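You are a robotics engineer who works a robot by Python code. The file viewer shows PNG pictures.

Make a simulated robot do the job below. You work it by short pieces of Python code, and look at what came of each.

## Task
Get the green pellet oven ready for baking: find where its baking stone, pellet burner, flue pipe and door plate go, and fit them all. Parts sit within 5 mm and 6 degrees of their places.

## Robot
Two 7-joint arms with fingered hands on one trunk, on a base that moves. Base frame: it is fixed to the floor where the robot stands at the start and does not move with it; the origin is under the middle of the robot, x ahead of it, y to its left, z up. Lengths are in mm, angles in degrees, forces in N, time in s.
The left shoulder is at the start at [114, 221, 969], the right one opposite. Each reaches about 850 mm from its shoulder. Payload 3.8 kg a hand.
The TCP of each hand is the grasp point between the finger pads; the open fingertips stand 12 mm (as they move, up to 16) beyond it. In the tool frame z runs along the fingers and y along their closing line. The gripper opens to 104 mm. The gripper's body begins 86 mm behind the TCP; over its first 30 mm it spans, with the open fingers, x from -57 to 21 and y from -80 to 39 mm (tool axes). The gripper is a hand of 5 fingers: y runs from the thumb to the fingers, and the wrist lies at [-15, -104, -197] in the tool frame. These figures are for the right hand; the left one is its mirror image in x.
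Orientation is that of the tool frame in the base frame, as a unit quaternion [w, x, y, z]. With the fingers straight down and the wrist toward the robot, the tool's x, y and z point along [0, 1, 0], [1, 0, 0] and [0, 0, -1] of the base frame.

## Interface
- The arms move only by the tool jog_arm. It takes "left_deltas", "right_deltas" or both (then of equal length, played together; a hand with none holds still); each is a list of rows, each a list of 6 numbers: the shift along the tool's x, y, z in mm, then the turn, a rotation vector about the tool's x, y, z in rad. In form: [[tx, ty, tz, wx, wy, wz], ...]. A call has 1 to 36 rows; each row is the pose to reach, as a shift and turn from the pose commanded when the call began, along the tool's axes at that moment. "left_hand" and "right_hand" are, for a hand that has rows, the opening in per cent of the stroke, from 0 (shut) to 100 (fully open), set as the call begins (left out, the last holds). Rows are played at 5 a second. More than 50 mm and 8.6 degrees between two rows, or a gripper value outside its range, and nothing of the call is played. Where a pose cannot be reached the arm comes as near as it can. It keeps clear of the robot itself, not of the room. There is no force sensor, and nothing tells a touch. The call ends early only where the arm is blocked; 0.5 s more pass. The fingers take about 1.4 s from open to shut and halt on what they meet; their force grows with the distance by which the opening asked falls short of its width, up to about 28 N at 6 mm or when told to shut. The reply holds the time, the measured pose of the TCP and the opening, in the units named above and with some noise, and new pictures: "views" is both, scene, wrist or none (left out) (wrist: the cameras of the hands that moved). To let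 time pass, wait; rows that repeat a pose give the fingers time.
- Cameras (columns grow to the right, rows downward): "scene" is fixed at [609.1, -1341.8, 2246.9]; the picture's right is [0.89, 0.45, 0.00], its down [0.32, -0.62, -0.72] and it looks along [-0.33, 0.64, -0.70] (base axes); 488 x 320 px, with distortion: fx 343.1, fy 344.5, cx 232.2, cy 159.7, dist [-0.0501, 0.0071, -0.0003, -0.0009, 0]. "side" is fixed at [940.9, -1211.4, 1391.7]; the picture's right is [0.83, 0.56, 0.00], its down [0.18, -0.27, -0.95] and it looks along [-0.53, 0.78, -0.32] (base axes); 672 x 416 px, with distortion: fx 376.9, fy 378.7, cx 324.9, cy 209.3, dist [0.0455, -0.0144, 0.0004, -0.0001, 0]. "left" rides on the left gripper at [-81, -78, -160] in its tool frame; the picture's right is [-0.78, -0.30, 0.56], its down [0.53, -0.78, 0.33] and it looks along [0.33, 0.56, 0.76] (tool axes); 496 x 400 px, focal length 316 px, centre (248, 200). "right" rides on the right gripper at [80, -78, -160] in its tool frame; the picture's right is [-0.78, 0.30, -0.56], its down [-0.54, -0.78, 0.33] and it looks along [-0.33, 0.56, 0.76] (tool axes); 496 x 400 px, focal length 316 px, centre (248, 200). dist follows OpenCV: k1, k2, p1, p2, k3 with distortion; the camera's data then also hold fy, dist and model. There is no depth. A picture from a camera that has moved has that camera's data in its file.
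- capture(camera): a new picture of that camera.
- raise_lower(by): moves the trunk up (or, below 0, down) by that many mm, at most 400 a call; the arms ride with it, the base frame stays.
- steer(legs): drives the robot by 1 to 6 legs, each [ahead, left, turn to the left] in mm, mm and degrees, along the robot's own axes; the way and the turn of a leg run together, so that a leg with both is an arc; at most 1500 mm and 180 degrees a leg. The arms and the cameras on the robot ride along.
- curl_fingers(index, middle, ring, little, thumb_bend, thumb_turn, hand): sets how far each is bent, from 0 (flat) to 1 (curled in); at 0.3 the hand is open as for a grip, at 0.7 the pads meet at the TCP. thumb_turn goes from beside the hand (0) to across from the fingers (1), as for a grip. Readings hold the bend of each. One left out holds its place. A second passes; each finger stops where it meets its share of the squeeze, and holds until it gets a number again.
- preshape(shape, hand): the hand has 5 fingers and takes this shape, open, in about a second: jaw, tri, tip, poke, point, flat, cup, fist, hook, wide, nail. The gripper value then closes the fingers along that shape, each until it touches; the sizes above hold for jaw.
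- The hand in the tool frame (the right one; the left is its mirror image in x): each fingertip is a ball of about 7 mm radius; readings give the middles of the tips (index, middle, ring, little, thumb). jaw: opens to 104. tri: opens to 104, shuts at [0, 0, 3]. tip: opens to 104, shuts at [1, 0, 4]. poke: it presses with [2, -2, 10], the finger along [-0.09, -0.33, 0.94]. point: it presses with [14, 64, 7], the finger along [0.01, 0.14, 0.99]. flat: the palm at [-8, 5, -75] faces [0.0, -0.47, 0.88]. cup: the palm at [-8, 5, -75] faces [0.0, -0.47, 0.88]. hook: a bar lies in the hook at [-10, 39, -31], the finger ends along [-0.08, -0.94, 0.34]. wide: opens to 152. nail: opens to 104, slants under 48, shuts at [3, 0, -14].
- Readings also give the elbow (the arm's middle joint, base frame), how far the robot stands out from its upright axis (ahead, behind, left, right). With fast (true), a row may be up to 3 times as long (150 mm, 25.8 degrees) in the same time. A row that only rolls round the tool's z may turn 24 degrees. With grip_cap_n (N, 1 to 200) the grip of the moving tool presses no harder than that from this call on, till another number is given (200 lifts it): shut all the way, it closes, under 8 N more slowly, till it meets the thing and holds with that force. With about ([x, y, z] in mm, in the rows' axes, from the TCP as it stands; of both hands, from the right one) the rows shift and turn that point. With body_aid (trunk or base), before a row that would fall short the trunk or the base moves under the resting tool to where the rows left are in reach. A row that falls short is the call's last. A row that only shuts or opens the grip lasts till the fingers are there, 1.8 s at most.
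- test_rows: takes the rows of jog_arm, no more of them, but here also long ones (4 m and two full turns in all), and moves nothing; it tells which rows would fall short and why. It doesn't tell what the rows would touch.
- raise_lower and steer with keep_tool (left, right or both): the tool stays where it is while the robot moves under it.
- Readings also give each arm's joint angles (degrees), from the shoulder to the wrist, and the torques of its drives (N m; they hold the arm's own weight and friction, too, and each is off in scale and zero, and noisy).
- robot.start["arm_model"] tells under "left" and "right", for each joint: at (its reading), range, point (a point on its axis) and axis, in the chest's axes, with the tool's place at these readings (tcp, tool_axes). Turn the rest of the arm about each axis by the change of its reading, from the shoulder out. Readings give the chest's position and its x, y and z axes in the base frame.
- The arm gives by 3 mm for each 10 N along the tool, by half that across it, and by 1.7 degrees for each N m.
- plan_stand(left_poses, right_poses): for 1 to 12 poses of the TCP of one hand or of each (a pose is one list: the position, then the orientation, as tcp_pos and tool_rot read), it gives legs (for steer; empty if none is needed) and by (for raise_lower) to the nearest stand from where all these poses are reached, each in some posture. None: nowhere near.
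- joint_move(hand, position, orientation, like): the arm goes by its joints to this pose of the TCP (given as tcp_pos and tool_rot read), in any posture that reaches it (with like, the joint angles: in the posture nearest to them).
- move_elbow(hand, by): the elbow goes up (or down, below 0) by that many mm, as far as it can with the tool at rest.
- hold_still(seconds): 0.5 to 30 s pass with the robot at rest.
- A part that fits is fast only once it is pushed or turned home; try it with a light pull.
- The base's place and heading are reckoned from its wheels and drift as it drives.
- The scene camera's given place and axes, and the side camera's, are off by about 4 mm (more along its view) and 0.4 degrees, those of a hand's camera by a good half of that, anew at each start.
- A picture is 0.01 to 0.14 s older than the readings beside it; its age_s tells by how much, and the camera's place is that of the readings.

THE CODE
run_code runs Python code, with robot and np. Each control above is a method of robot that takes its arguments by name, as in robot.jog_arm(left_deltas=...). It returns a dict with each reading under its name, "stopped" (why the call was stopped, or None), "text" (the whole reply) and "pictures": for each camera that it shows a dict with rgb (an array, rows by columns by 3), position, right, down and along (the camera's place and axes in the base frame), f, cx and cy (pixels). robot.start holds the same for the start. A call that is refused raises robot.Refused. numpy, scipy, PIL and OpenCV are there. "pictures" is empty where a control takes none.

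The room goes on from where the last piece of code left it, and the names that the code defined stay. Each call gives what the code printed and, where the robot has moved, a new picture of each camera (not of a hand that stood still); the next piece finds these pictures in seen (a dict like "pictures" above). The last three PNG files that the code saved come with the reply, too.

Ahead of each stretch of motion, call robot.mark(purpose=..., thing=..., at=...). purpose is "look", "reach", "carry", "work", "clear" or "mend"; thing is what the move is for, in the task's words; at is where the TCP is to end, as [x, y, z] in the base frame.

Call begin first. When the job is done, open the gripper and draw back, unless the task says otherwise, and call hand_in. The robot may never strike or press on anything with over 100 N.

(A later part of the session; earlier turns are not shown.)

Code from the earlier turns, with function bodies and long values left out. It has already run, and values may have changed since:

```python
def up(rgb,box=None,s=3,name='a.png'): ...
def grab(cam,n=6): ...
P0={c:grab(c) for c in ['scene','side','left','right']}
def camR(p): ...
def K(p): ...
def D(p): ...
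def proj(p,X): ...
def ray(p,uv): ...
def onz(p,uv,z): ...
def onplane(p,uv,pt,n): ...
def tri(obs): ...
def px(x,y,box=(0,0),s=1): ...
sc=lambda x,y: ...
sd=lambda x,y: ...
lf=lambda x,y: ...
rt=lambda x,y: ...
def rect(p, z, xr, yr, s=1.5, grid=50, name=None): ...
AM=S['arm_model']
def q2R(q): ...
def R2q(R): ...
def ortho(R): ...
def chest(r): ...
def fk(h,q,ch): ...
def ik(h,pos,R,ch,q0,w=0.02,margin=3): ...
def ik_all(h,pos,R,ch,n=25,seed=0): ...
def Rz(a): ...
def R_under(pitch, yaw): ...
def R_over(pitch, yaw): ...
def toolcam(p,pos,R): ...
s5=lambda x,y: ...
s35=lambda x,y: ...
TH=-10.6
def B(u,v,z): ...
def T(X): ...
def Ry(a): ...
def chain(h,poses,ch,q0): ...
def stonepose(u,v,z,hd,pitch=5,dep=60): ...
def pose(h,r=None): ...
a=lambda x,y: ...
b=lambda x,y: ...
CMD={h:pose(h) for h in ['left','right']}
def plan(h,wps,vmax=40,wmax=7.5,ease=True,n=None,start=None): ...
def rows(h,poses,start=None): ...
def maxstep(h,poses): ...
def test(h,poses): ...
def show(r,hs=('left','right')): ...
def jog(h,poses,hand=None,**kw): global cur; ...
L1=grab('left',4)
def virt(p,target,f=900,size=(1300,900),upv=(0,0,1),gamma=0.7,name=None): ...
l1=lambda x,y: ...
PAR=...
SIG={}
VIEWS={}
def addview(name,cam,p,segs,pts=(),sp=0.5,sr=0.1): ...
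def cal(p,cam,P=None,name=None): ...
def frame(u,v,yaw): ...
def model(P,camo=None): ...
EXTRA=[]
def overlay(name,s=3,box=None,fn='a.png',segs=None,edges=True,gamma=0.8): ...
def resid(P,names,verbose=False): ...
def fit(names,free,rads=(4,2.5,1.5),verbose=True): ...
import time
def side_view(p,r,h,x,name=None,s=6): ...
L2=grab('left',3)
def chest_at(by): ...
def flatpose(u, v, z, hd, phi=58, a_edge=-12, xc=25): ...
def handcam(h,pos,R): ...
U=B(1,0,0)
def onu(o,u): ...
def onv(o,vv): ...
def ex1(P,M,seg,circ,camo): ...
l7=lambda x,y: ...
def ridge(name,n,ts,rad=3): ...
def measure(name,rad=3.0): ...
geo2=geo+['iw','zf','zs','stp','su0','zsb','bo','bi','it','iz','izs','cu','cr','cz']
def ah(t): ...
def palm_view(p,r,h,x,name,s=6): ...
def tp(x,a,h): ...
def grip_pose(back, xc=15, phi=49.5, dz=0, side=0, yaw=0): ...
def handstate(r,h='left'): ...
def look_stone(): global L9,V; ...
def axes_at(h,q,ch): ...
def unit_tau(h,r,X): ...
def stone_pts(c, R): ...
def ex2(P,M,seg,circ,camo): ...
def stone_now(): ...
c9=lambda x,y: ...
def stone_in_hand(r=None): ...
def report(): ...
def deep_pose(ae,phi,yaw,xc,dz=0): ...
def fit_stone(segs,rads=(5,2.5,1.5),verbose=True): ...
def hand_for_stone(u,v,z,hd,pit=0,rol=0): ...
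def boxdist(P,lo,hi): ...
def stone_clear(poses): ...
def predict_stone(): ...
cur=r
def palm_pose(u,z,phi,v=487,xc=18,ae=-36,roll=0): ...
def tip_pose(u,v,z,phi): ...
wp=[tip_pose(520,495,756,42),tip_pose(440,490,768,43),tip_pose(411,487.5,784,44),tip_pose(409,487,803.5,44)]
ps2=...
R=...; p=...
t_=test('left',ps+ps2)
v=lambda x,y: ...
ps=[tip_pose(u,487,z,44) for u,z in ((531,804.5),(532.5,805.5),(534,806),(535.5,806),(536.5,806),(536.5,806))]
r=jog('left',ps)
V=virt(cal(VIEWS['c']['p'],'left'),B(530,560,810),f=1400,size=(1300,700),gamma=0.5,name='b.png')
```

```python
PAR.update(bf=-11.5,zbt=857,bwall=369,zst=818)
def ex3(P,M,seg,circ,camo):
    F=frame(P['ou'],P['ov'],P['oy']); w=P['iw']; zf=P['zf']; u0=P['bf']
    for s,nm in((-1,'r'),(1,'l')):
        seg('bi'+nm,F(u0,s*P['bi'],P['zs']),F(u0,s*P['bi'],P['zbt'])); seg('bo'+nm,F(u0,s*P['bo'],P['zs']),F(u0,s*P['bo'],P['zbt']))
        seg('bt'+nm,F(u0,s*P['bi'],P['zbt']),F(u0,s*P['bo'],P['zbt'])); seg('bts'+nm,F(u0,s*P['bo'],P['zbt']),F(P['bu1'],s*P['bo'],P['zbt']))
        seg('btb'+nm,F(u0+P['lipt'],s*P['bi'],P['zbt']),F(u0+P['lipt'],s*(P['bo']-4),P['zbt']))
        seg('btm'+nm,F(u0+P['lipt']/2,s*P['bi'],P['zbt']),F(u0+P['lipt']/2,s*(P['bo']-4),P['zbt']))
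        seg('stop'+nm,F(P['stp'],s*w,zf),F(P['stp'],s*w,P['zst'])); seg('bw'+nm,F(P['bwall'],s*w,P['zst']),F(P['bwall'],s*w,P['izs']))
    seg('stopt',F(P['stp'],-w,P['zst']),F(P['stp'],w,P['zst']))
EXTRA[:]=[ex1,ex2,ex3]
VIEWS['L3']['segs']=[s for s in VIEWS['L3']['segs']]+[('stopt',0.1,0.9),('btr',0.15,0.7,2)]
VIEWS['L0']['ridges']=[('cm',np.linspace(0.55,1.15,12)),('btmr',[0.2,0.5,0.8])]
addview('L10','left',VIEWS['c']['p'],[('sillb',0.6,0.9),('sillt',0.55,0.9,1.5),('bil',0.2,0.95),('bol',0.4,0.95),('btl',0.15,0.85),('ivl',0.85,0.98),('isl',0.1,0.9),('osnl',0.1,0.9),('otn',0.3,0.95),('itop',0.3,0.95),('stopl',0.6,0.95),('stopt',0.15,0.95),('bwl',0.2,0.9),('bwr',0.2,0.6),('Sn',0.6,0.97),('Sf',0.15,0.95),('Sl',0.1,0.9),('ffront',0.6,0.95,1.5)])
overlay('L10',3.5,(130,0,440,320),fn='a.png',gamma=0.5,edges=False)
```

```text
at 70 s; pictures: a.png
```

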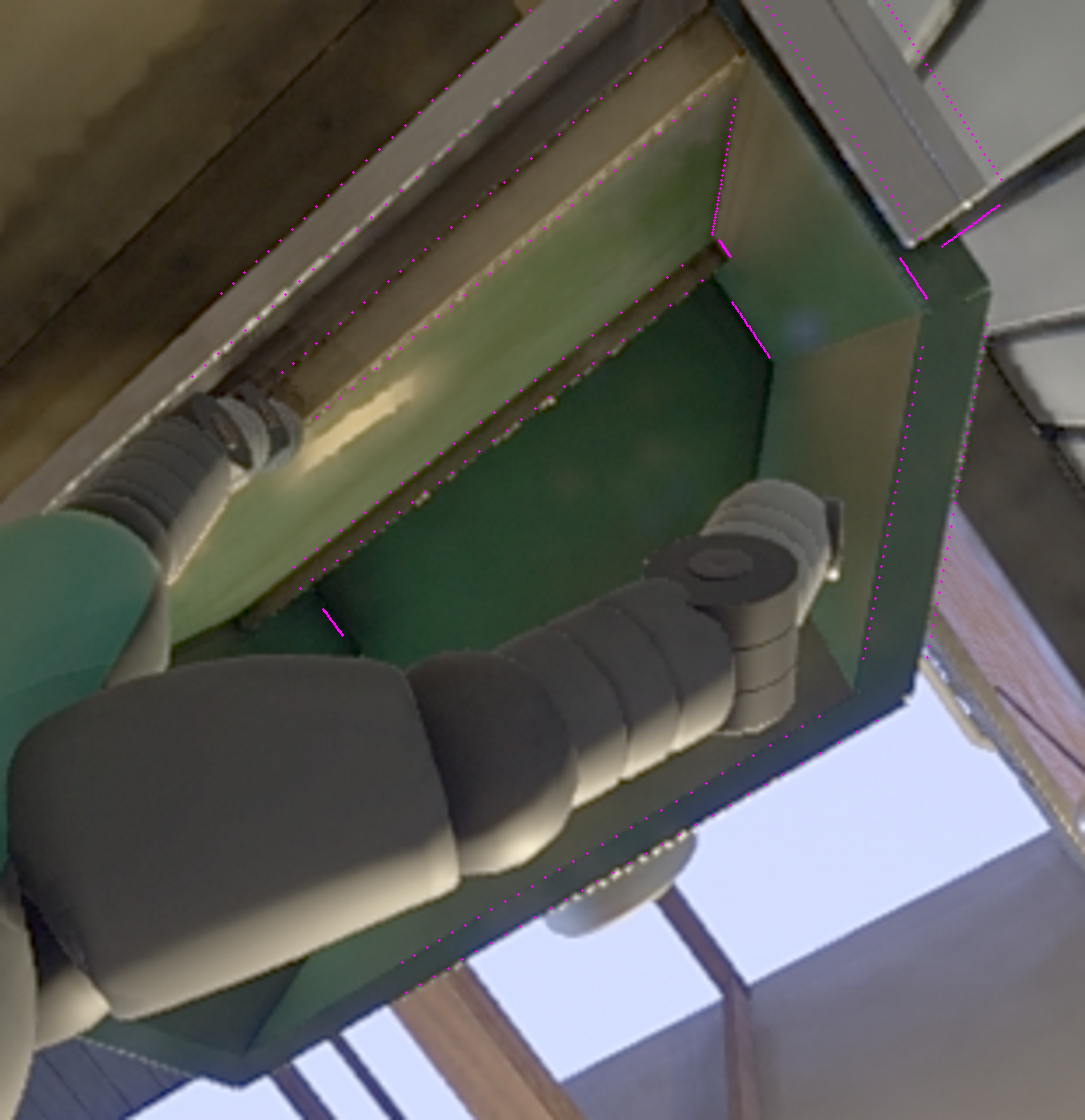

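```python
PAR.update(bi=134.8,bo=150,zbt=855,ov=485.8)
PAR['lipt']=3.0
geo3=geo2+['bf','zbt','bwall','zst','Su','Sv','Sy']
ALL=['L0','R0','L1','SC','SD','L3','L5','L10']
def fitall(extra=(),names=None,rads=(3,2,1.5),verbose=True):
    names=names or ALL
    cams=[k for k in SIG if ('_' in k and k.split('_')[0] in names) or k[:-1] in('left','right','scene','side')]
    fit(names,list(dict.fromkeys(geo3+list(extra)))+cams,rads=rads,verbose=verbose)
t0=time.time(); fitall(); print(time.time()-t0)
overlay('L10',3.5,(130,0,440,320),fn='a.png',gamma=0.5); overlay('L0',14,(320,245,380,300),fn='b.png',segs=['btr','btbr','btsr','bir','bor','sillt','osnr','ovnr'])
```

```text
L0  tn:0.0/0.1 sn:-0.1/0.0 sf:-0.0/0.1 sl:0.0/0.1 otn:0.2/0.1 otf:-0.3/0.2 otr:-0.3/0.1 osr:-0.2/0.4 osnr:0.1/0.2 osfr:-0.5/0.2 hr:-0.0/0.1 hf:0.0/0.1 hn:-0.0/0.0 db:0.0/0.1 dl:-0.0/0.1 dr:-0.1/0.1 dsl:0.1/0.2 dsr:0.0/0.1 dt:-0.0/0.0 dt:0.1/0.0 sillt:0.0/0.2 cb:0.4/0.5 cm:0.4/0.3 btmr:-0.3/0.0
R0  tn:-0.0/0.1 sn:-0.0/0.0 sf:0.0/0.1 sr:-0.0/0.1 sl:-0.0/0.1 db:0.0/0.1 dt:-0.1/0.0 dl:-0.1/0.1 dr:0.1/0.1 dsl:-0.0/0.4 dsr:0.2/0.2 bn:-0.0/0.1 bl:-0.0/0.1 br:0.0/0.1 bf:-0.0/0.0 bf:0.0/0.0 fl:-0.1/0.1 fr:0.1/0.1 fc:0.1/0.4
L1  tn:-0.1/0.4 sn:0.4/0.5 snb:-0.2/0.4 sf:-0.2/0.2 fl:0.1/0.1 fr:-0.1/0.2
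   pt [0.2 0.2]
   pt [1.3 1.3]
   pt [-1.8 -2.1]
SC  sn:-0.0/0.2 sf:-0.1/0.1 sl:0.0/0.1 sr:-0.2/0.2 otn:0.0/0.2 otf:-0.1/0.1 otl:-0.0/0.4 otr:-0.1/0.2 osr:-0.2/0.2 osnr:0.2/0.1 osfr:-0.0/0.1 hn:-0.1/0.1 hf:0.1/0.1 hl:-0.3/0.1 hr:0.2/0.1 dl:0.2/0.1 dsl:0.4/0.1 dt:0.2/0.2 dsr:-0.0/0.1 dr:0.0/0.0 fl:-0.1/0.0 fr:-0.0/0.1 fc:0.1/0.5 tn:0.2/0.0
SD  sn:-0.0/0.3 sl:0.1/0.1 sr:-0.1/0.4 sf:-0.1/0.1 otn:-0.3/0.3 otf:0.1/0.0 otl:-0.0/0.1 otr:-0.2/0.4 osr:0.2/0.6 osnr:0.2/0.2 osfr:-0.2/0.1 ovfr:-0.0/0.6 hn:0.2/0.2 hf:-0.0/0.1 hl:0.2/0.2 hr:-0.0/0.0 fl:0.0/0.1 fr:0.0/0.5 fc:-0.1/0.2 dsr:0.1/0.0 dt:-1.0/0.6 csl:0.0/0.1 csr:-0.1/0.1
L3  otn:-0.1/0.2 osnr:-0.3/0.3 ovnr:-0.1/0.1 ivr:0.6/0.9 ffront:0.5/0.6 stopb:0.2/0.1 stopl:-0.4/0.1 sillb:0.0/0.2 sillt:-0.2/0.2 bir:-0.4/0.1 bor:0.1/0.3 tn:0.0/0.0 csl:0.3/0.0 csr:-0.4/0.0 itop:-0.6/0.5 isr:0.0/0.4 co:-0.1/0.2 stopt:-0.4/0.2 btr:0.3/0.8
L5  tn:0.0/0.2 sn:-0.5/0.3 snb:0.7/0.6
L10  sillb:0.1/0.1 sillt:0.1/0.3 bil:-0.2/0.1 bol:0.0/0.1 btl:-0.0/0.1 ivl:0.2/0.0 isl:0.0/0.1 osnl:-0.2/0.4 otn:-0.1/0.2 itop:0.3/0.1 stopl:0.0/0.0 stopt:0.3/0.3 bwl:0.0/0.1 Sn:0.0/0.2 Sf:-0.2/0.1 Sl:-0.1/0.2 ffront:-0.3/0.3
zt=737.79(0.7) ue=451.37(0.9) ty=-0.09(0.1) su=595.11(1.0) sv=149.14(0.6) sy=4.54(0.1) sL=249.55(0.5) sW=262.94(0.7) sz=775.57(0.7) st=11.40(0.2) ou=531.46(0.8) ov=486.13(0.6) oy=-0.13(0.1) oL=379.47(0.8) ot=95.18(0.3) ow=145.87(0.3) oz=927.87(0.5) ozs=867.59(0.7) h0=285.50(0.8) h1=353.96(0.9) hw=59.14(0.7) du=819.63(1.2) dv=169.71(0.8) dy=-1.57(0.2) dw=143.97(0.4) dh1=78.65(1.1) dh2=136.15(0.7) dt=94.17(1.0) dz=743.29(1.0) bu=610.93(1.0) bv=-53.28(0.9) by=-0.00(0.3) bL=139.78(0.6) bW=85.37(0.4) fu=829.39(1.2) fv=-66.98(0.9) fr=29.80(0.2) fcr=42.57(0.4) fcz=1012.20(0.9) iw=135.71(0.4) zf=797.43(0.6) zs=789.11(0.6) stp=251.43(2.3) su0=-14.52(0.4)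 zsb=780.81(0.6) bo=151.88(0.4) bi=136.43(0.3) it=85.59(0.4) iz=920.67(0.5) izs=863.36(0.7) cu=78.84(0.5) cr=26.83(0.3) cz=958.56(0.5) bf=-9.78(0.5) zbt=853.73(0.6) bwall=351.18(9.8) zst=819.58(0.5) Su=646.99(2.8) Sv=488.13(0.8) Sy=-0.04(0.3) left0=-0.18(0.6) left1=-0.04(0.8) left2=0.98(0.7) left3=-0.20(0.1) left4=0.20(0.1) left5=0.02(0.1) right0=2.01(1.6) right1=-0.20(1.3) right2=-1.75(1.1) right3=0.02(0.1) right4=-0.29(0.1) right5=0.10(0.1) scene0=-0.34(3.4) scene1=1.82(3.5) scene2=-0.72(3.3) scene3=0.26(0.1) scene4=0.06(0.1) scene5=-0.01(0.1) side0=0.10(2.5) side1=-0.02(2.5) side2=-0.56(2.9) side3=0.19(0.1) side4=-0.04(0.1) side5=-0.06(0.1)
49.062613010406494
at 70 s; pictures: a.png, b.png
```

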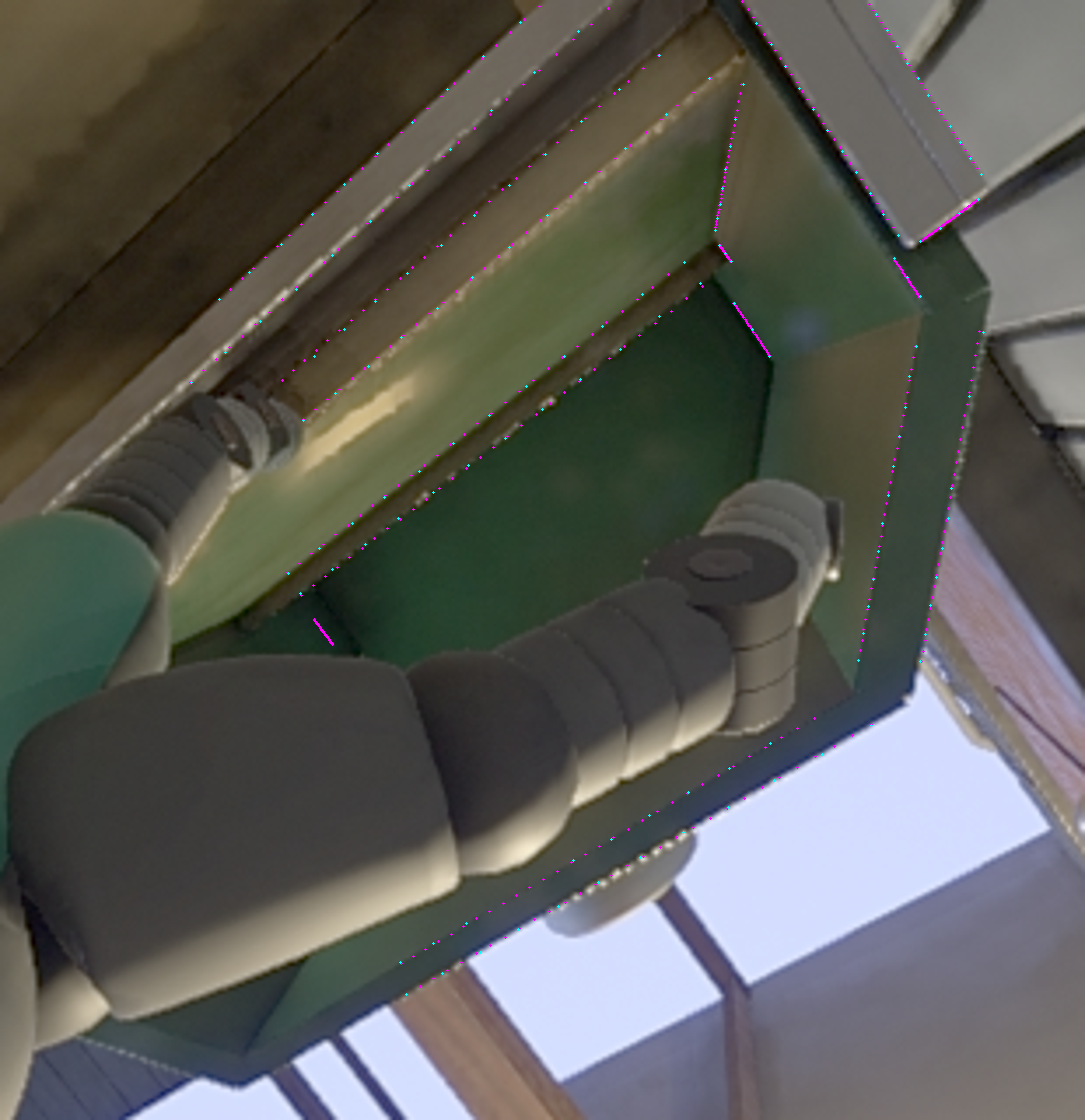

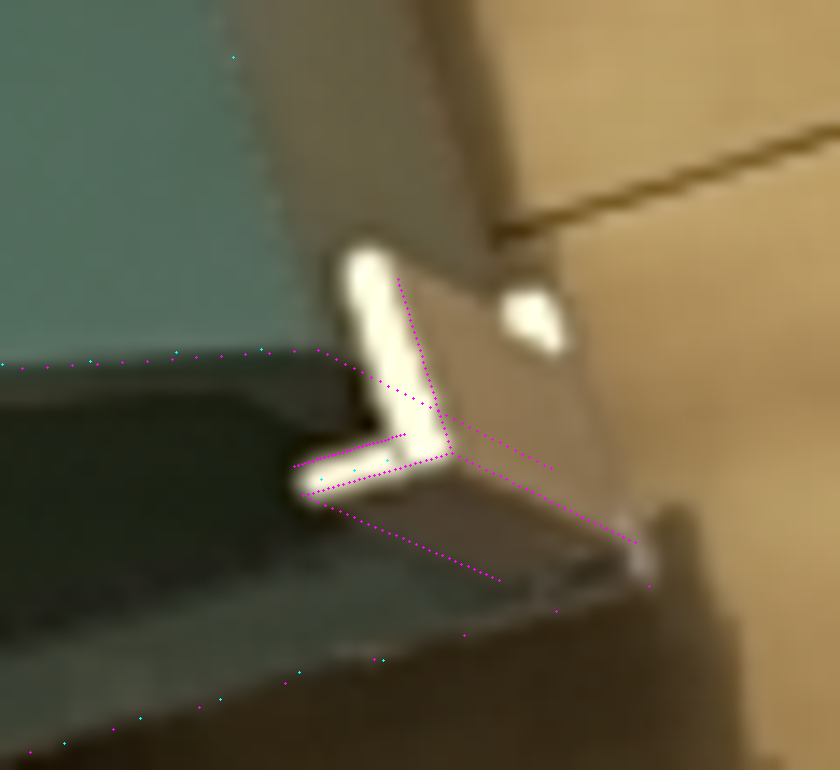

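```python
cL1=cal(L1,'left',name='L1')
V=virt(cL1,B(520,-120,350),f=520,size=(1200,900),gamma=0.45,name='a.png')
V2=virt(cal(L2,'left',name='L1'),B(600,-53,815),f=3000,size=(1300,900),gamma=0.6,name='b.png')
V3=virt(cal(P0['right'],'right',name='R0'),B(611,-53,830),f=3000,size=(900,1100),upv=U,gamma=0.9,name='c.png')
```

```text
at 70 s; pictures: a.png, b.png, c.png
```

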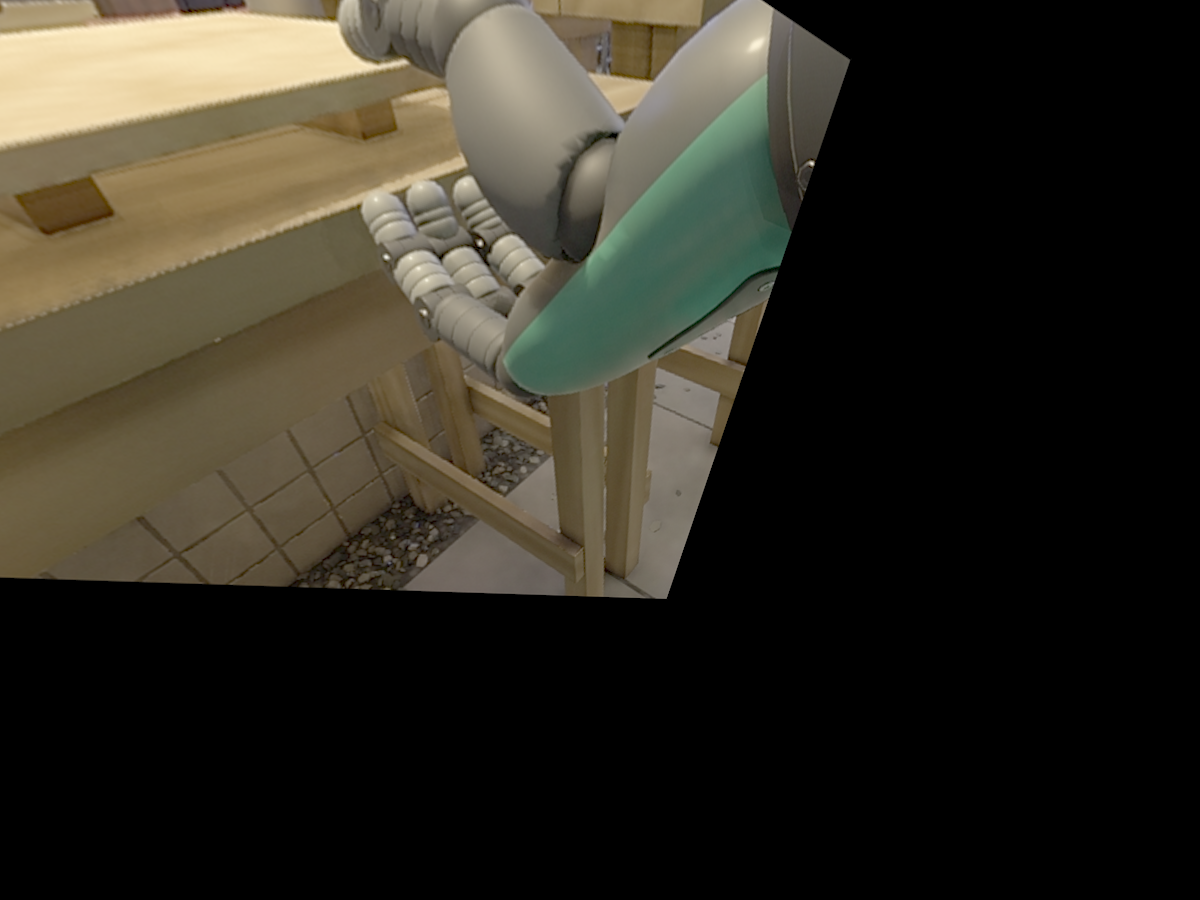

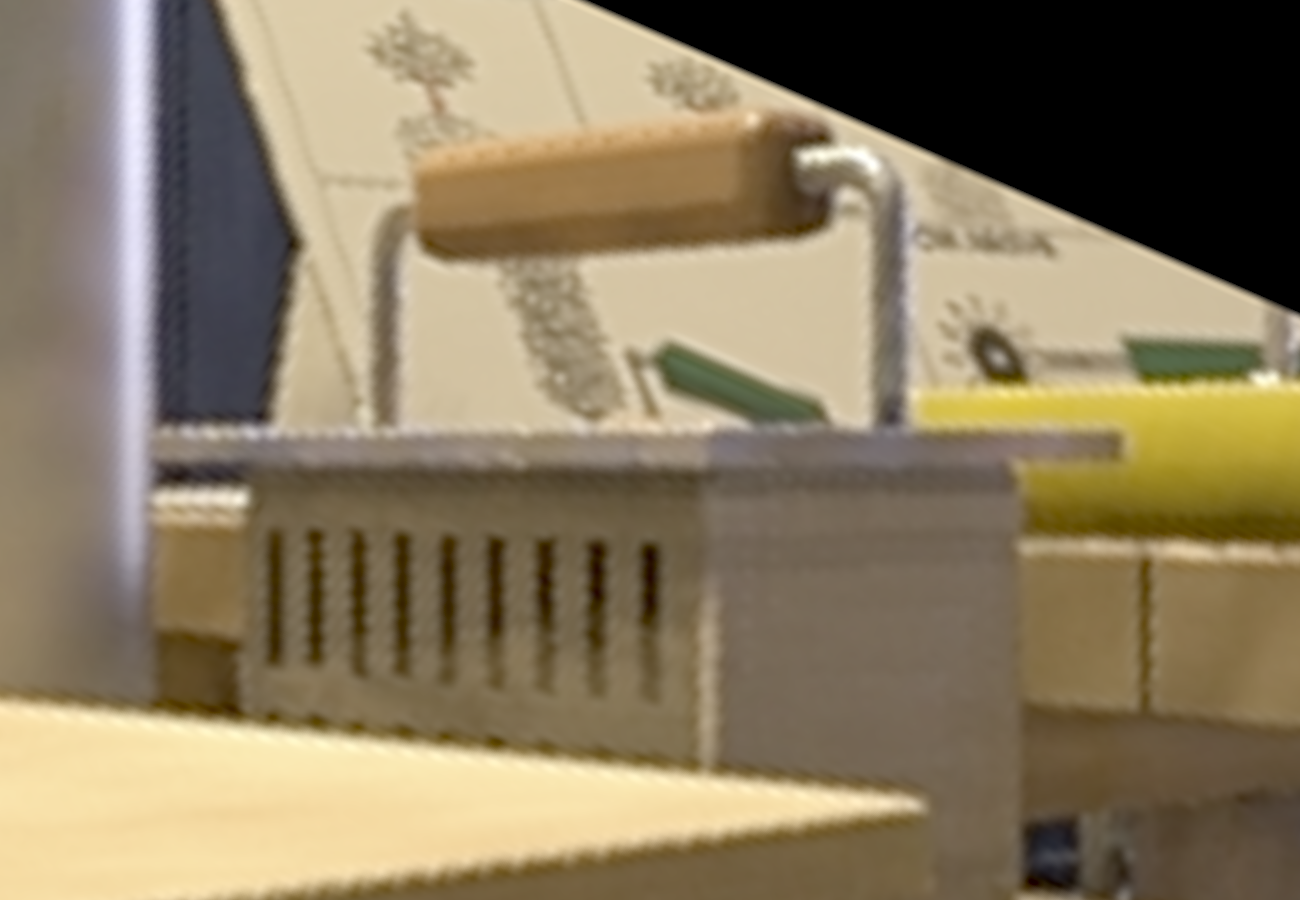

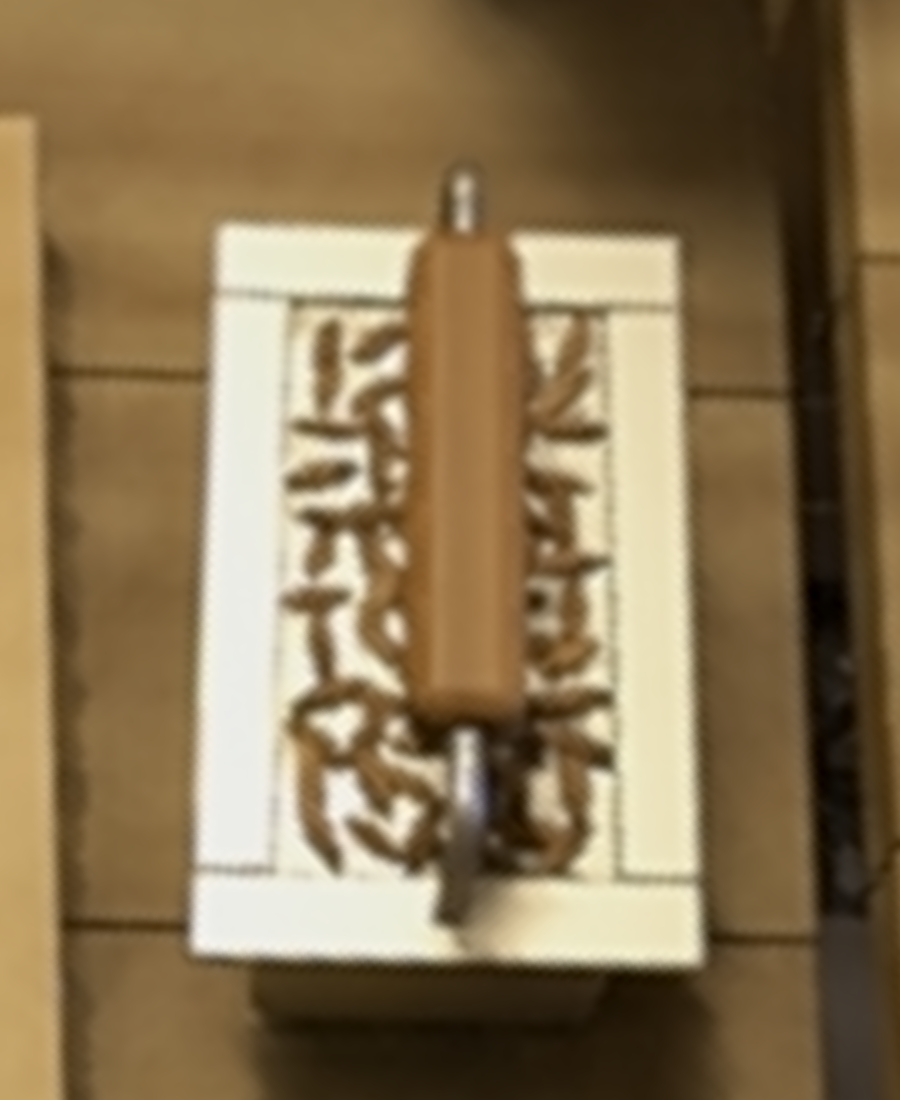

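```python
v=lambda x,y:(V,np.array([x,y],float))
print('leg2 foot',T(onz(*v(622,578),0)),T(onz(*v(637,567),0)),T(onz(*v(606,570),0)),'far leg1',T(onz(*v(430,514),0)),'far leg2',T(onz(*v(470,478),0)))
for uu in (480,500,520): print('leg1',onu(v(592,590),uu),onu(v(566,590),uu))
def box(M,seg,nm,F,a,b,z0,z1,c=(0,0)):
    P_=lambda i,j,z:F(c[0]+i*a,c[1]+j*b,z)
    for z,t in((z1,'t'),(z0,'b')):
        seg(nm+t+'n',P_(-1,-1,z),P_(-1,1,z));seg(nm+t+'f',P_(1,-1,z),P_(1,1,z));seg(nm+t+'l',P_(-1,1,z),P_(1,1,z));seg(nm+t+'r',P_(-1,-1,z),P_(1,-1,z))
    for i,j,t in((-1,-1,'nr'),(-1,1,'nl'),(1,-1,'fr'),(1,1,'fl')): seg(nm+'v'+t,P_(i,j,z0),P_(i,j,z1))
def rbar(seg,nm,a,b,e1,e2,hw,rc,camo):
    # silhouettes of a rounded square bar from a to b
    if camo is None: return
    ax=(b-a)/np.linalg.norm(b-a); d=(a+b)/2-camo; d=d-ax*(d@ax); d/=np.linalg.norm(d); n=np.cross(ax,d)
    for s,t in((1,'1'),(-1,'2')):
        m=s*n; o=(hw-rc)*(np.sign(m@e1)*e1+np.sign(m@e2)*e2)+rc*m; seg(nm+t,a+o,b+o)
PAR.update(bbL=114,bbW=64,bft=4,bhz=857,bhw=9.5,bhl=85,bz=816,dhu=76,dhz=786,dhw=9.5,dhl=108,dth=3.5)
def ex4(P,M,seg,circ,camo):
    F=frame(P['bu'],P['bv'],P['by']); e2=F(0,1,0)-F(0,0,0); ez=np.array([0,0,1.])
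    box(M,seg,'bb',F,P['bbL']/2,P['bbW']/2,P['zt']+1.5,P['bz']-P['bft']); box(M,seg,'bF',F,P['bL']/2,P['bW']/2,P['bz']-P['bft'],P['bz'])
    rbar(seg,'bh',F(-P['bhl']/2,0,P['bhz']),F(P['bhl']/2,0,P['bhz']),e2,ez,P['bhw'],5.5,camo)
    F=frame(P['du'],P['dv'],P['dy']); e1=F(1,0,0)-F(0,0,0)
    rbar(seg,'dh',F(P['dhu'],-P['dhl']/2,P['dhz']),F(P['dhu'],P['dhl']/2,P['dhz']),e1,ez,P['dhw'],5.5,camo)
EXTRA[:]=[ex1,ex2,ex3,ex4]
addview('L2','left',L2,[('tn',0.36,0.75),('sn',0.3,0.97),('sf',0.05,0.95),('fl',0.3,0.6),('fr',0.3,0.6),('bbvnr',0.1,0.9),('bbvnl',0.5,0.9),('bbvfl',0.55,0.8),('bFtn',0.1,0.9),('bFtl',0.1,0.9),('bFvnr',0.3,0.7),('bh1',0.15,0.85),('bh2',0.15,0.85),('dh1',0.15,0.85),('dh2',0.15,0.85)])
VIEWS['R0']['segs']+=[('bh1',0.15,0.85),('bh2',0.15,0.85),('dh1',0.15,0.85),('dh2',0.15,0.85),('bbbn',0.1,0.9)]
VIEWS['L0']['segs']+=[('dh1',0.15,0.85),('dh2',0.15,0.85)]
VIEWS['SD']['segs']+=[('bbvnr',0.5,0.8),('bbvfr',0.2,0.8),('bbvfl',0.15,0.7),('bh1',0.15,0.85),('bh2',0.15,0.85),('dh1',0.15,0.85),('dh2',0.3,0.85)]
overlay('L2',6,(180,270,320,400),fn='a.png',edges=False,gamma=0.6); overlay('R0',4,(40,10,220,290),fn='b.png',edges=False); overlay('SD',8,(385,245,565,325),fn='c.png',edges=False)
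```

```text
leg2 foot [ 504.8 -165.4    0. ] [ 495.8 -200.1    0. ] [ 537.3 -161.7    0. ] far leg1 [891.7 -58.2   0. ] far leg2 [ 898.3 -171.9    0. ]
leg1 [480.  -46.6 150.6] [480.    6.7 225.1]
leg1 [500.  -72.1  94.3] [500.  -14.3 175.1]
leg1 [520.  -97.5  37.9] [520.  -35.2 125.1]
at 70 s; pictures: a.png, b.png, c.png
```

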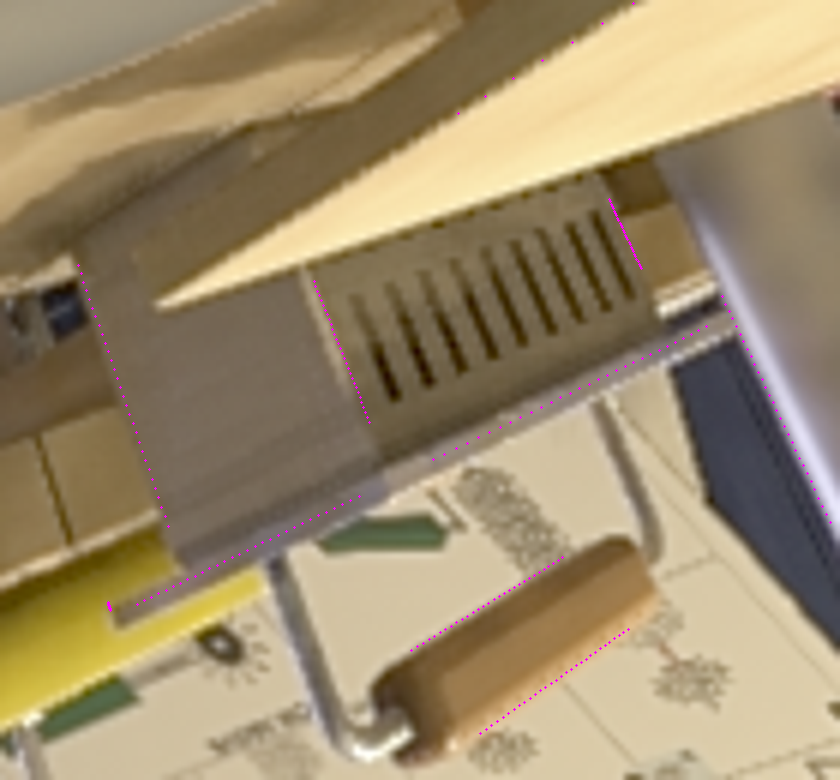

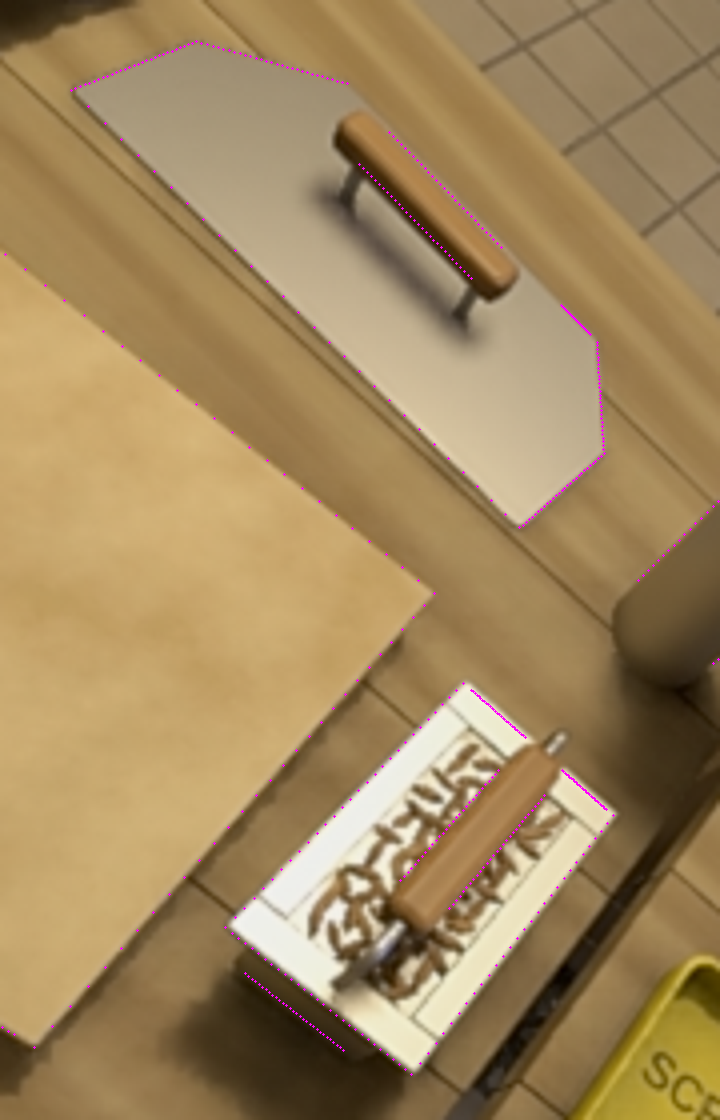

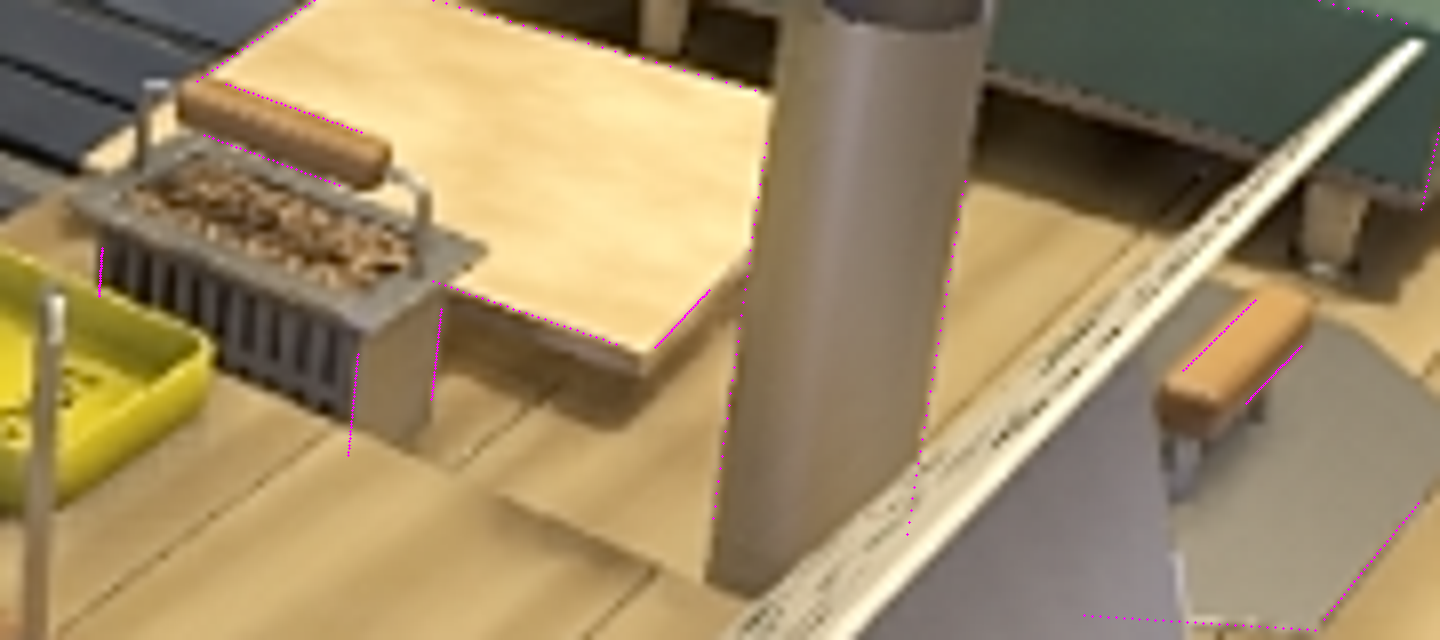

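```python
PAR.update(bz=819,bhz=856,dhu=74,dhz=785,dhw=10,bbL=112)
VIEWS['SD']['segs']=[s for s in VIEWS['SD']['segs'] if s[0]!='bbvfr' and s!='dsr']+[('bbvfr',0.45,0.8)]
ALL=['L0','R0','L1','SC','SD','L3','L5','L10','L2']
geo3=[g for g in geo3 if g not in('Su','Sv','Sy','bwall')]+['bz','bbL','bbW','bhz','bhw','dhu','dhz','dhw']
PAR.update(Su=657.5,Sv=488); VIEWS['L10']['segs']=[s for s in VIEWS['L10']['segs'] if s[0] not in('Sn','Sf','Sl','bwl','bwr')]
fitall(rads=(2.5,1.5),verbose=False); resid(PAR,['L2','R0','SD'],True)
print({k:round(PAR[k],1) for k in geo3})
```

```text
L2  tn:-0.2/0.3 sn:0.2/0.1 sf:-0.3/0.3 fl:0.1/0.1 fr:-0.0/0.1 bbvnr:-0.1/0.2 bbvnl:-0.0/0.3 bbvfl:-0.6/0.4 bFtn:-0.2/0.4 bFtl:0.3/0.6 bFvnr:0.2/0.0 bh1:-0.1/0.1 bh2:0.3/0.5 dh1:-0.2/0.1 dh2:0.3/0.1
R0  tn:-0.0/0.1 sn:0.0/0.0 sf:0.1/0.1 sr:-0.0/0.1 sl:-0.1/0.1 db:-0.0/0.1 dt:-0.0/0.0 dl:-0.1/0.1 dr:0.1/0.1 dsl:-0.0/0.4 dsr:0.1/0.1 bn:-0.0/0.1 bl:0.0/0.1 br:-0.0/0.1 bf:-0.1/0.0 bf:-0.2/0.0 fl:-0.1/0.1 fr:0.1/0.1 fc:0.2/0.7 bh1:0.3/0.4 bh2:-0.1/0.8 dh1:0.0/0.1 dh2:-0.1/0.1 bbbn:-0.0/0.1
SD  sn:-0.2/0.3 sl:-0.0/0.1 sr:-0.2/0.7 sf:-0.4/0.1 otn:-0.3/0.4 otf:0.0/0.1 otl:-0.0/0.1 otr:-0.3/0.4 osr:0.2/0.6 osnr:0.2/0.2 osfr:-0.1/0.1 ovfr:0.2/0.6 hn:0.1/0.2 hf:0.0/0.1 hl:0.2/0.2 hr:0.0/0.1 fl:0.0/0.1 fr:0.0/0.3 fc:-0.0/0.2 dt:-0.9/0.6 csl:0.1/0.1 csr:-0.0/0.1 bbvnr:0.2/0.1 bbvfl:-0.1/0.1 bh1:0.2/0.1 bh2:0.1/0.1 dh1:0.2/0.1 dh2:1.2/1.2 bbvfr:0.1/0.2
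{'zt': 739.2, 'ue': 450.4, 'ty': -0.1, 'su': 593.9, 'sv': 149.4, 'sy': 4.5, 'sL': 249.2, 'sW': 262.7, 'sz': 776.8, 'st': 11.3, 'ou': 530.2, 'ov': 485.9, 'oy': -0.1, 'oL': 379.1, 'ot': 95.2, 'ow': 145.7, 'oz': 929.0, 'ozs': 868.8, 'h0': 285.2, 'h1': 353.6, 'hw': 59.2, 'du': 818.6, 'dv': 170.1, 'dy': -1.5, 'dw': 143.9, 'dh1': 78.6, 'dh2': 136.2, 'dt': 94.2, 'dz': 743.7, 'bu': 609.9, 'bv': -53.0, 'by': -0.1, 'bL': 139.6, 'bW': 85.3, 'fu': 828.7, 'fv': -66.5, 'fr': 29.8, 'fcr': 42.5, 'fcz': 1012.1, 'iw': 135.5, 'zf': 798.9, 'zs': 790.6, 'stp': 252.1, 'su0': -14.4, 'zsb': 782.3, 'bo': 151.6, 'bi': 136.3, 'it': 85.6, 'iz': 921.8, 'izs': 864.6, 'cu': 78.7, 'cr': 26.8, 'cz': 959.6, 'bf': -9.7, 'zbt': 854.9, 'zst': 821.2, 'bz': 819.3, 'bbL': 116.1, 'bbW': 64.8, 'bhz': 857.5, 'bhw': 9.3, 'dhu': 76.4, 'dhz': 785.2, 'dhw': 11.4}
at 70 s; pictures: none, as the robot has not moved
```

```python
def chest_model(by,du=0,dv=0,hd=0):
    x=np.interp(by,[-75,0,150,230,380],[112,77.5,9.1,-12.1,-29]); z=np.interp(by,[-75,0,150,230,380],[895,984.7,1154.6,1236,1387]); pit=np.interp(by,[-75,0,150,230,380],[29,21.6,7.9,3.5,0])
    return B(du,dv,0)+Rz(hd)@np.array([x,0,z]),Rz(hd)@Ry(pit)
def R_down(yaw,tilt=0):  # fingers down; y along heading yaw (T frame); tilt leans z toward +y
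    t=np.radians(tilt); z=np.array([np.sin(t),0,-np.cos(t)]); y=np.array([np.cos(t),0,np.sin(t)])
    return Rz(TH+yaw)@np.stack([np.cross(y,z),y,z],1)
def R_side(yaw,inv=True):
    z=np.array([1.,0,0]); x=np.array([0,0,1. if inv else -1.]); return Rz(TH+yaw)@np.stack([x,np.cross(z,x),z],1)
def tasks(ft=10,fy1=0,fy2=35):
    return {'B':[(B(605,-53,857),R_down(-90)),(B(605,-53,1000),R_down(-90)),(B(750,250,1065),R_down(-40)),(B(850,481,1062),R_down(0)),(B(850,481,971),R_down(0))],
    'F':[(B(829,-66,880),R_side(fy1)),(B(720,200,1100),R_side((fy1+fy2)/2)),(B(609,486,1110),R_side(fy2)),(B(609,486,1070),R_side(fy2))],
    'D':[(B(895,163,785),R_down(-1.5,ft)),(B(700,250,950),R_down(0,ft+30)),(B(482,481,945),R_down(0,90+ft)),(B(482,481,867),R_down(0,90+ft))]}
seeds={'B':[[60,20,-80,70,60,-70,20]],'F':[[60,10,-80,60,90,-30,90],[60,10,-80,60,-30,30,170]],'D':[[60,20,-80,60,70,-50,40]]}
rg=np.array(AM['left']['range'])
def evalstand(by,du,dv,hd,keys='BFD',vb=False,**kw):
    ch=chest_model(by,du,dv,hd); out={}
    for k in keys:
        best=None
        for sd0 in seeds[k]:
            o=chain('left',tasks(**kw)[k],ch,sd0)
            err=max(e for _,e,_ in o); mg=min(np.minimum(q-rg[:,0],rg[:,1]-q).min() for q,_,_ in o); ev=max(T(p[3])[1] for _,_,p in o)
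            if best is None or (err>1,-mg)<(best[0]>1,-best[1]): best=(err,mg,ev,o)
        out[k]=(round(best[0]),round(best[1]),round(best[2]))
        if vb:
            for q,e,p in best[3]: print('  ',k,q.round(0),round(e,1),'elb',T(p[3]).round(0),'wr',T(p[5]).round(0))
    return out
for by in (60,150,230):
  for du,dv,hd in ((200,0,-10.6),(240,0,-10.6),(240,60,-10.6),(240,0,0)):
    print(by,du,dv,hd,evalstand(by,du,dv,hd))
```

```text
60 200 0 -10.6 {'B': (0, 18, 466), 'F': (120, 3, 484), 'D': (52, 3, 514)}
60 240 0 -10.6 {'B': (0, 17, 488), 'F': (126, 3, 486), 'D': (87, 3, 514)}
60 240 60 -10.6 {'B': (0, 16, 543), 'F': (122, 3, 299), 'D': (94, 3, 547)}
60 240 0 0 {'B': (0, 17, 475), 'F': (120, 3, 492), 'D': (52, 3, 524)}
150 200 0 -10.6 {'B': (0, 35, 461), 'F': (57, 3, 486), 'D': (77, 3, 513)}
150 240 0 -10.6 {'B': (0, 27, 481), 'F': (58, 3, 488), 'D': (87, 3, 513)}
150 240 60 -10.6 {'B': (0, 34, 537), 'F': (70, 3, 525), 'D': (88, 3, 572)}
150 240 0 0 {'B': (0, 33, 460), 'F': (56, 3, 490), 'D': (24, 3, 512)}
230 200 0 -10.6 {'B': (0, 40, 461), 'F': (0, 10, 499), 'D': (76, 3, 514)}
230 240 0 -10.6 {'B': (0, 31, 482), 'F': (12, 3, 465), 'D': (85, 3, 513)}
230 240 60 -10.6 {'B': (0, 37, 527), 'F': (21, 3, 480), 'D': (86, 3, 573)}
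230 240 0 0 {'B': (0, 40, 457), 'F': (0, 10, 499), 'D': (49, 3, 492)}
at 70 s; pictures: none, as the robot has not moved
```

```python
def best_sols(h,p,R,ch,n=14,k=3):
    sols=ik_all(h,p,R,ch,n); rg=np.array(AM[h]['range'])
    sols.sort(key=lambda q:-np.minimum(q-rg[:,0],rg[:,1]-q).min())
    return sols[:k]
for by,du,dv,hd in ((150,220,0,-10.6),(150,220,0,0)):
    ch=chest_model(by,du,dv,hd); print('stand',by,du,dv,hd)
    L=[('Fpick%d'%y,B(829,-66,880),R_side(y)) for y in(0,25)]+[('Fput%d'%y,B(609,486,1090),R_side(y)) for y in(35,60,85)]+[('Dpick',B(895,163,785),R_down(-1.5,10)),('Dhi',B(482,481,945),R_down(0,100)),('Dlo',B(482,481,867),R_down(0,100))]
    for nm,p,R in L:
        print(nm,[(q.round(0).tolist(),T(fk('left',q,ch)[2][3]).round(0).tolist()) for q in best_sols('left',p,R,ch,12,2)])
```

```text
stand 150 220 0 -10.6
Fpick0 [([51.0, 24.0, -75.0, 90.0, -55.0, -26.0, 15.0], [464.0, 316.0, 952.0]), ([71.0, 25.0, -100.0, 90.0, 128.0, 40.0, -148.0], [512.0, 319.0, 1019.0])]
Fpick25 [([39.0, 6.0, -63.0, 83.0, -58.0, -48.0, -4.0], [430.0, 223.0, 904.0]), ([67.0, 11.0, -97.0, 83.0, 143.0, 67.0, -164.0], [516.0, 246.0, 994.0])]
Fput35 [([111.0, 143.0, -106.0, 140.0, -55.0, 5.0, 43.0], [61.0, 420.0, 1092.0]), ([107.0, 142.0, -104.0, 140.0, -23.0, 3.0, 12.0], [60.0, 423.0, 1107.0])]
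Fput60 []
Fput85 []
Dpick [([63.0, 34.0, -68.0, 76.0, 27.0, -49.0, 51.0], [486.0, 360.0, 1009.0]), ([54.0, 29.0, -53.0, 76.0, 22.0, -52.0, 42.0], [472.0, 343.0, 977.0])]
Dhi [([-11.0, -10.0, 66.0, 101.0, -27.0, 79.0, 69.0], [187.0, 195.0, 868.0]), ([-6.0, -12.0, 70.0, 101.0, 148.0, -81.0, -107.0], [207.0, 187.0, 864.0])]
Dlo [([-40.0, 31.0, 17.0, 83.0, 31.0, 92.0, 18.0], [105.0, 380.0, 964.0]), ([-13.0, -4.0, 58.0, 83.0, -20.0, 88.0, 57.0], [177.0, 227.0, 870.0])]
stand 150 220 0 0
Fpick0 [([53.0, 11.0, -78.0, 80.0, -60.0, -19.0, 18.0], [431.0, 293.0, 949.0]), ([62.0, 12.0, -89.0, 80.0, 121.0, 26.0, -152.0], [453.0, 302.0, 978.0])]
Fpick25 [([43.0, -5.0, -70.0, 72.0, -59.0, -44.0, -0.0], [409.0, 208.0, 920.0]), ([65.0, -2.0, -97.0, 72.0, 141.0, 59.0, -163.0], [473.0, 231.0, 990.0])]
Fput35 [([101.0, 120.0, -101.0, 137.0, -55.0, -7.0, 47.0], [60.0, 467.0, 1138.0]), ([-23.0, 39.0, 45.0, 137.0, -106.0, 31.0, 77.0], [99.0, 406.0, 955.0])]
Fput60 []
Fput85 [([12.0, -2.0, 5.0, 139.0, -39.0, -59.0, -70.0], [278.0, 231.0, 860.0]), ([56.0, 80.0, -56.0, 139.0, -11.0, -95.0, -0.0], [241.0, 517.0, 1110.0])]
Dpick [([76.0, 18.0, -87.0, 61.0, 37.0, -41.0, 53.0], [479.0, 334.0, 1044.0]), ([62.0, 13.0, -59.0, 61.0, 24.0, -47.0, 36.0], [457.0, 312.0, 989.0])]
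Dhi [([-19.0, 4.0, 41.0, 101.0, -13.0, 71.0, 54.0], [109.0, 243.0, 881.0]), ([-48.0, 60.0, 8.0, 101.0, 53.0, 90.0, 3.0], [80.0, 457.0, 1044.0])]
Dlo [([-16.0, 8.0, 35.0, 83.0, -10.0, 82.0, 45.0], [123.0, 266.0, 878.0]), ([-25.0, 57.0, -16.0, 83.0, 51.0, 98.0, 4.0], [117.0, 451.0, 995.0])]
at 70 s; pictures: none, as the robot has not moved
```

```python
p,R=CMD['left']
tg=(B(395,440,935),R_under(8,TH-5))
print(proj(handcam('left',*tg),[B(530,351,798),B(530,486,798),B(530,621,798),B(783,621,810)]).round(0).tolist())
robot.mark(purpose='clear',thing='baking stone',at=list(map(float,tg[0])))
ps=plan('left',[(p+B(-40,-3,6),R_under(39,TH)),tg],vmax=25,wmax=6)
t_=test('left',ps)
if 'every row' in t_['text']:
    r=jog('left',ps,hand=55); print(r['left_bend'],r['left_shape'])
    L11=grab('left',8); V=virt(cal(L11,'left'),B(560,520,810),f=1400,size=(1400,900),gamma=0.5,name='a.png')
```

```text
[[221.0, 198.0], [308.0, 129.0], [428.0, 34.0], [453.0, 137.0]]
test 9 [19.3  5.7] every row is in reach
left fingertips at the last pose, as now bent (base frame): [[462.0, 374.0, 837.0], [462.0, 352.0, 826.0], [451.0, 331.0, 836.0], [431.0, 314.0, 855.0], [458.0, 446.0, 930.0]]
t 73.2 stopped None
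left T [395.6 440.5 934.5] err [ 0.6  0.5 -0.5] [ 0.2 -0.1  0.2] open 56.7 q [49.4, 107.7, -76.3, 131.5, -30.2, -13.2, -65.4] tau [4.89, 11.13, 6.54, 1.01, -0.27, -0.53, 0.02] elbT [ -76.8  501.6 1198.3]
[0.48, 0.48, 0.48, 0.48, 0.5, 1.0] jaw
at 73 s; pictures: scene, right, left, side, a.png
```

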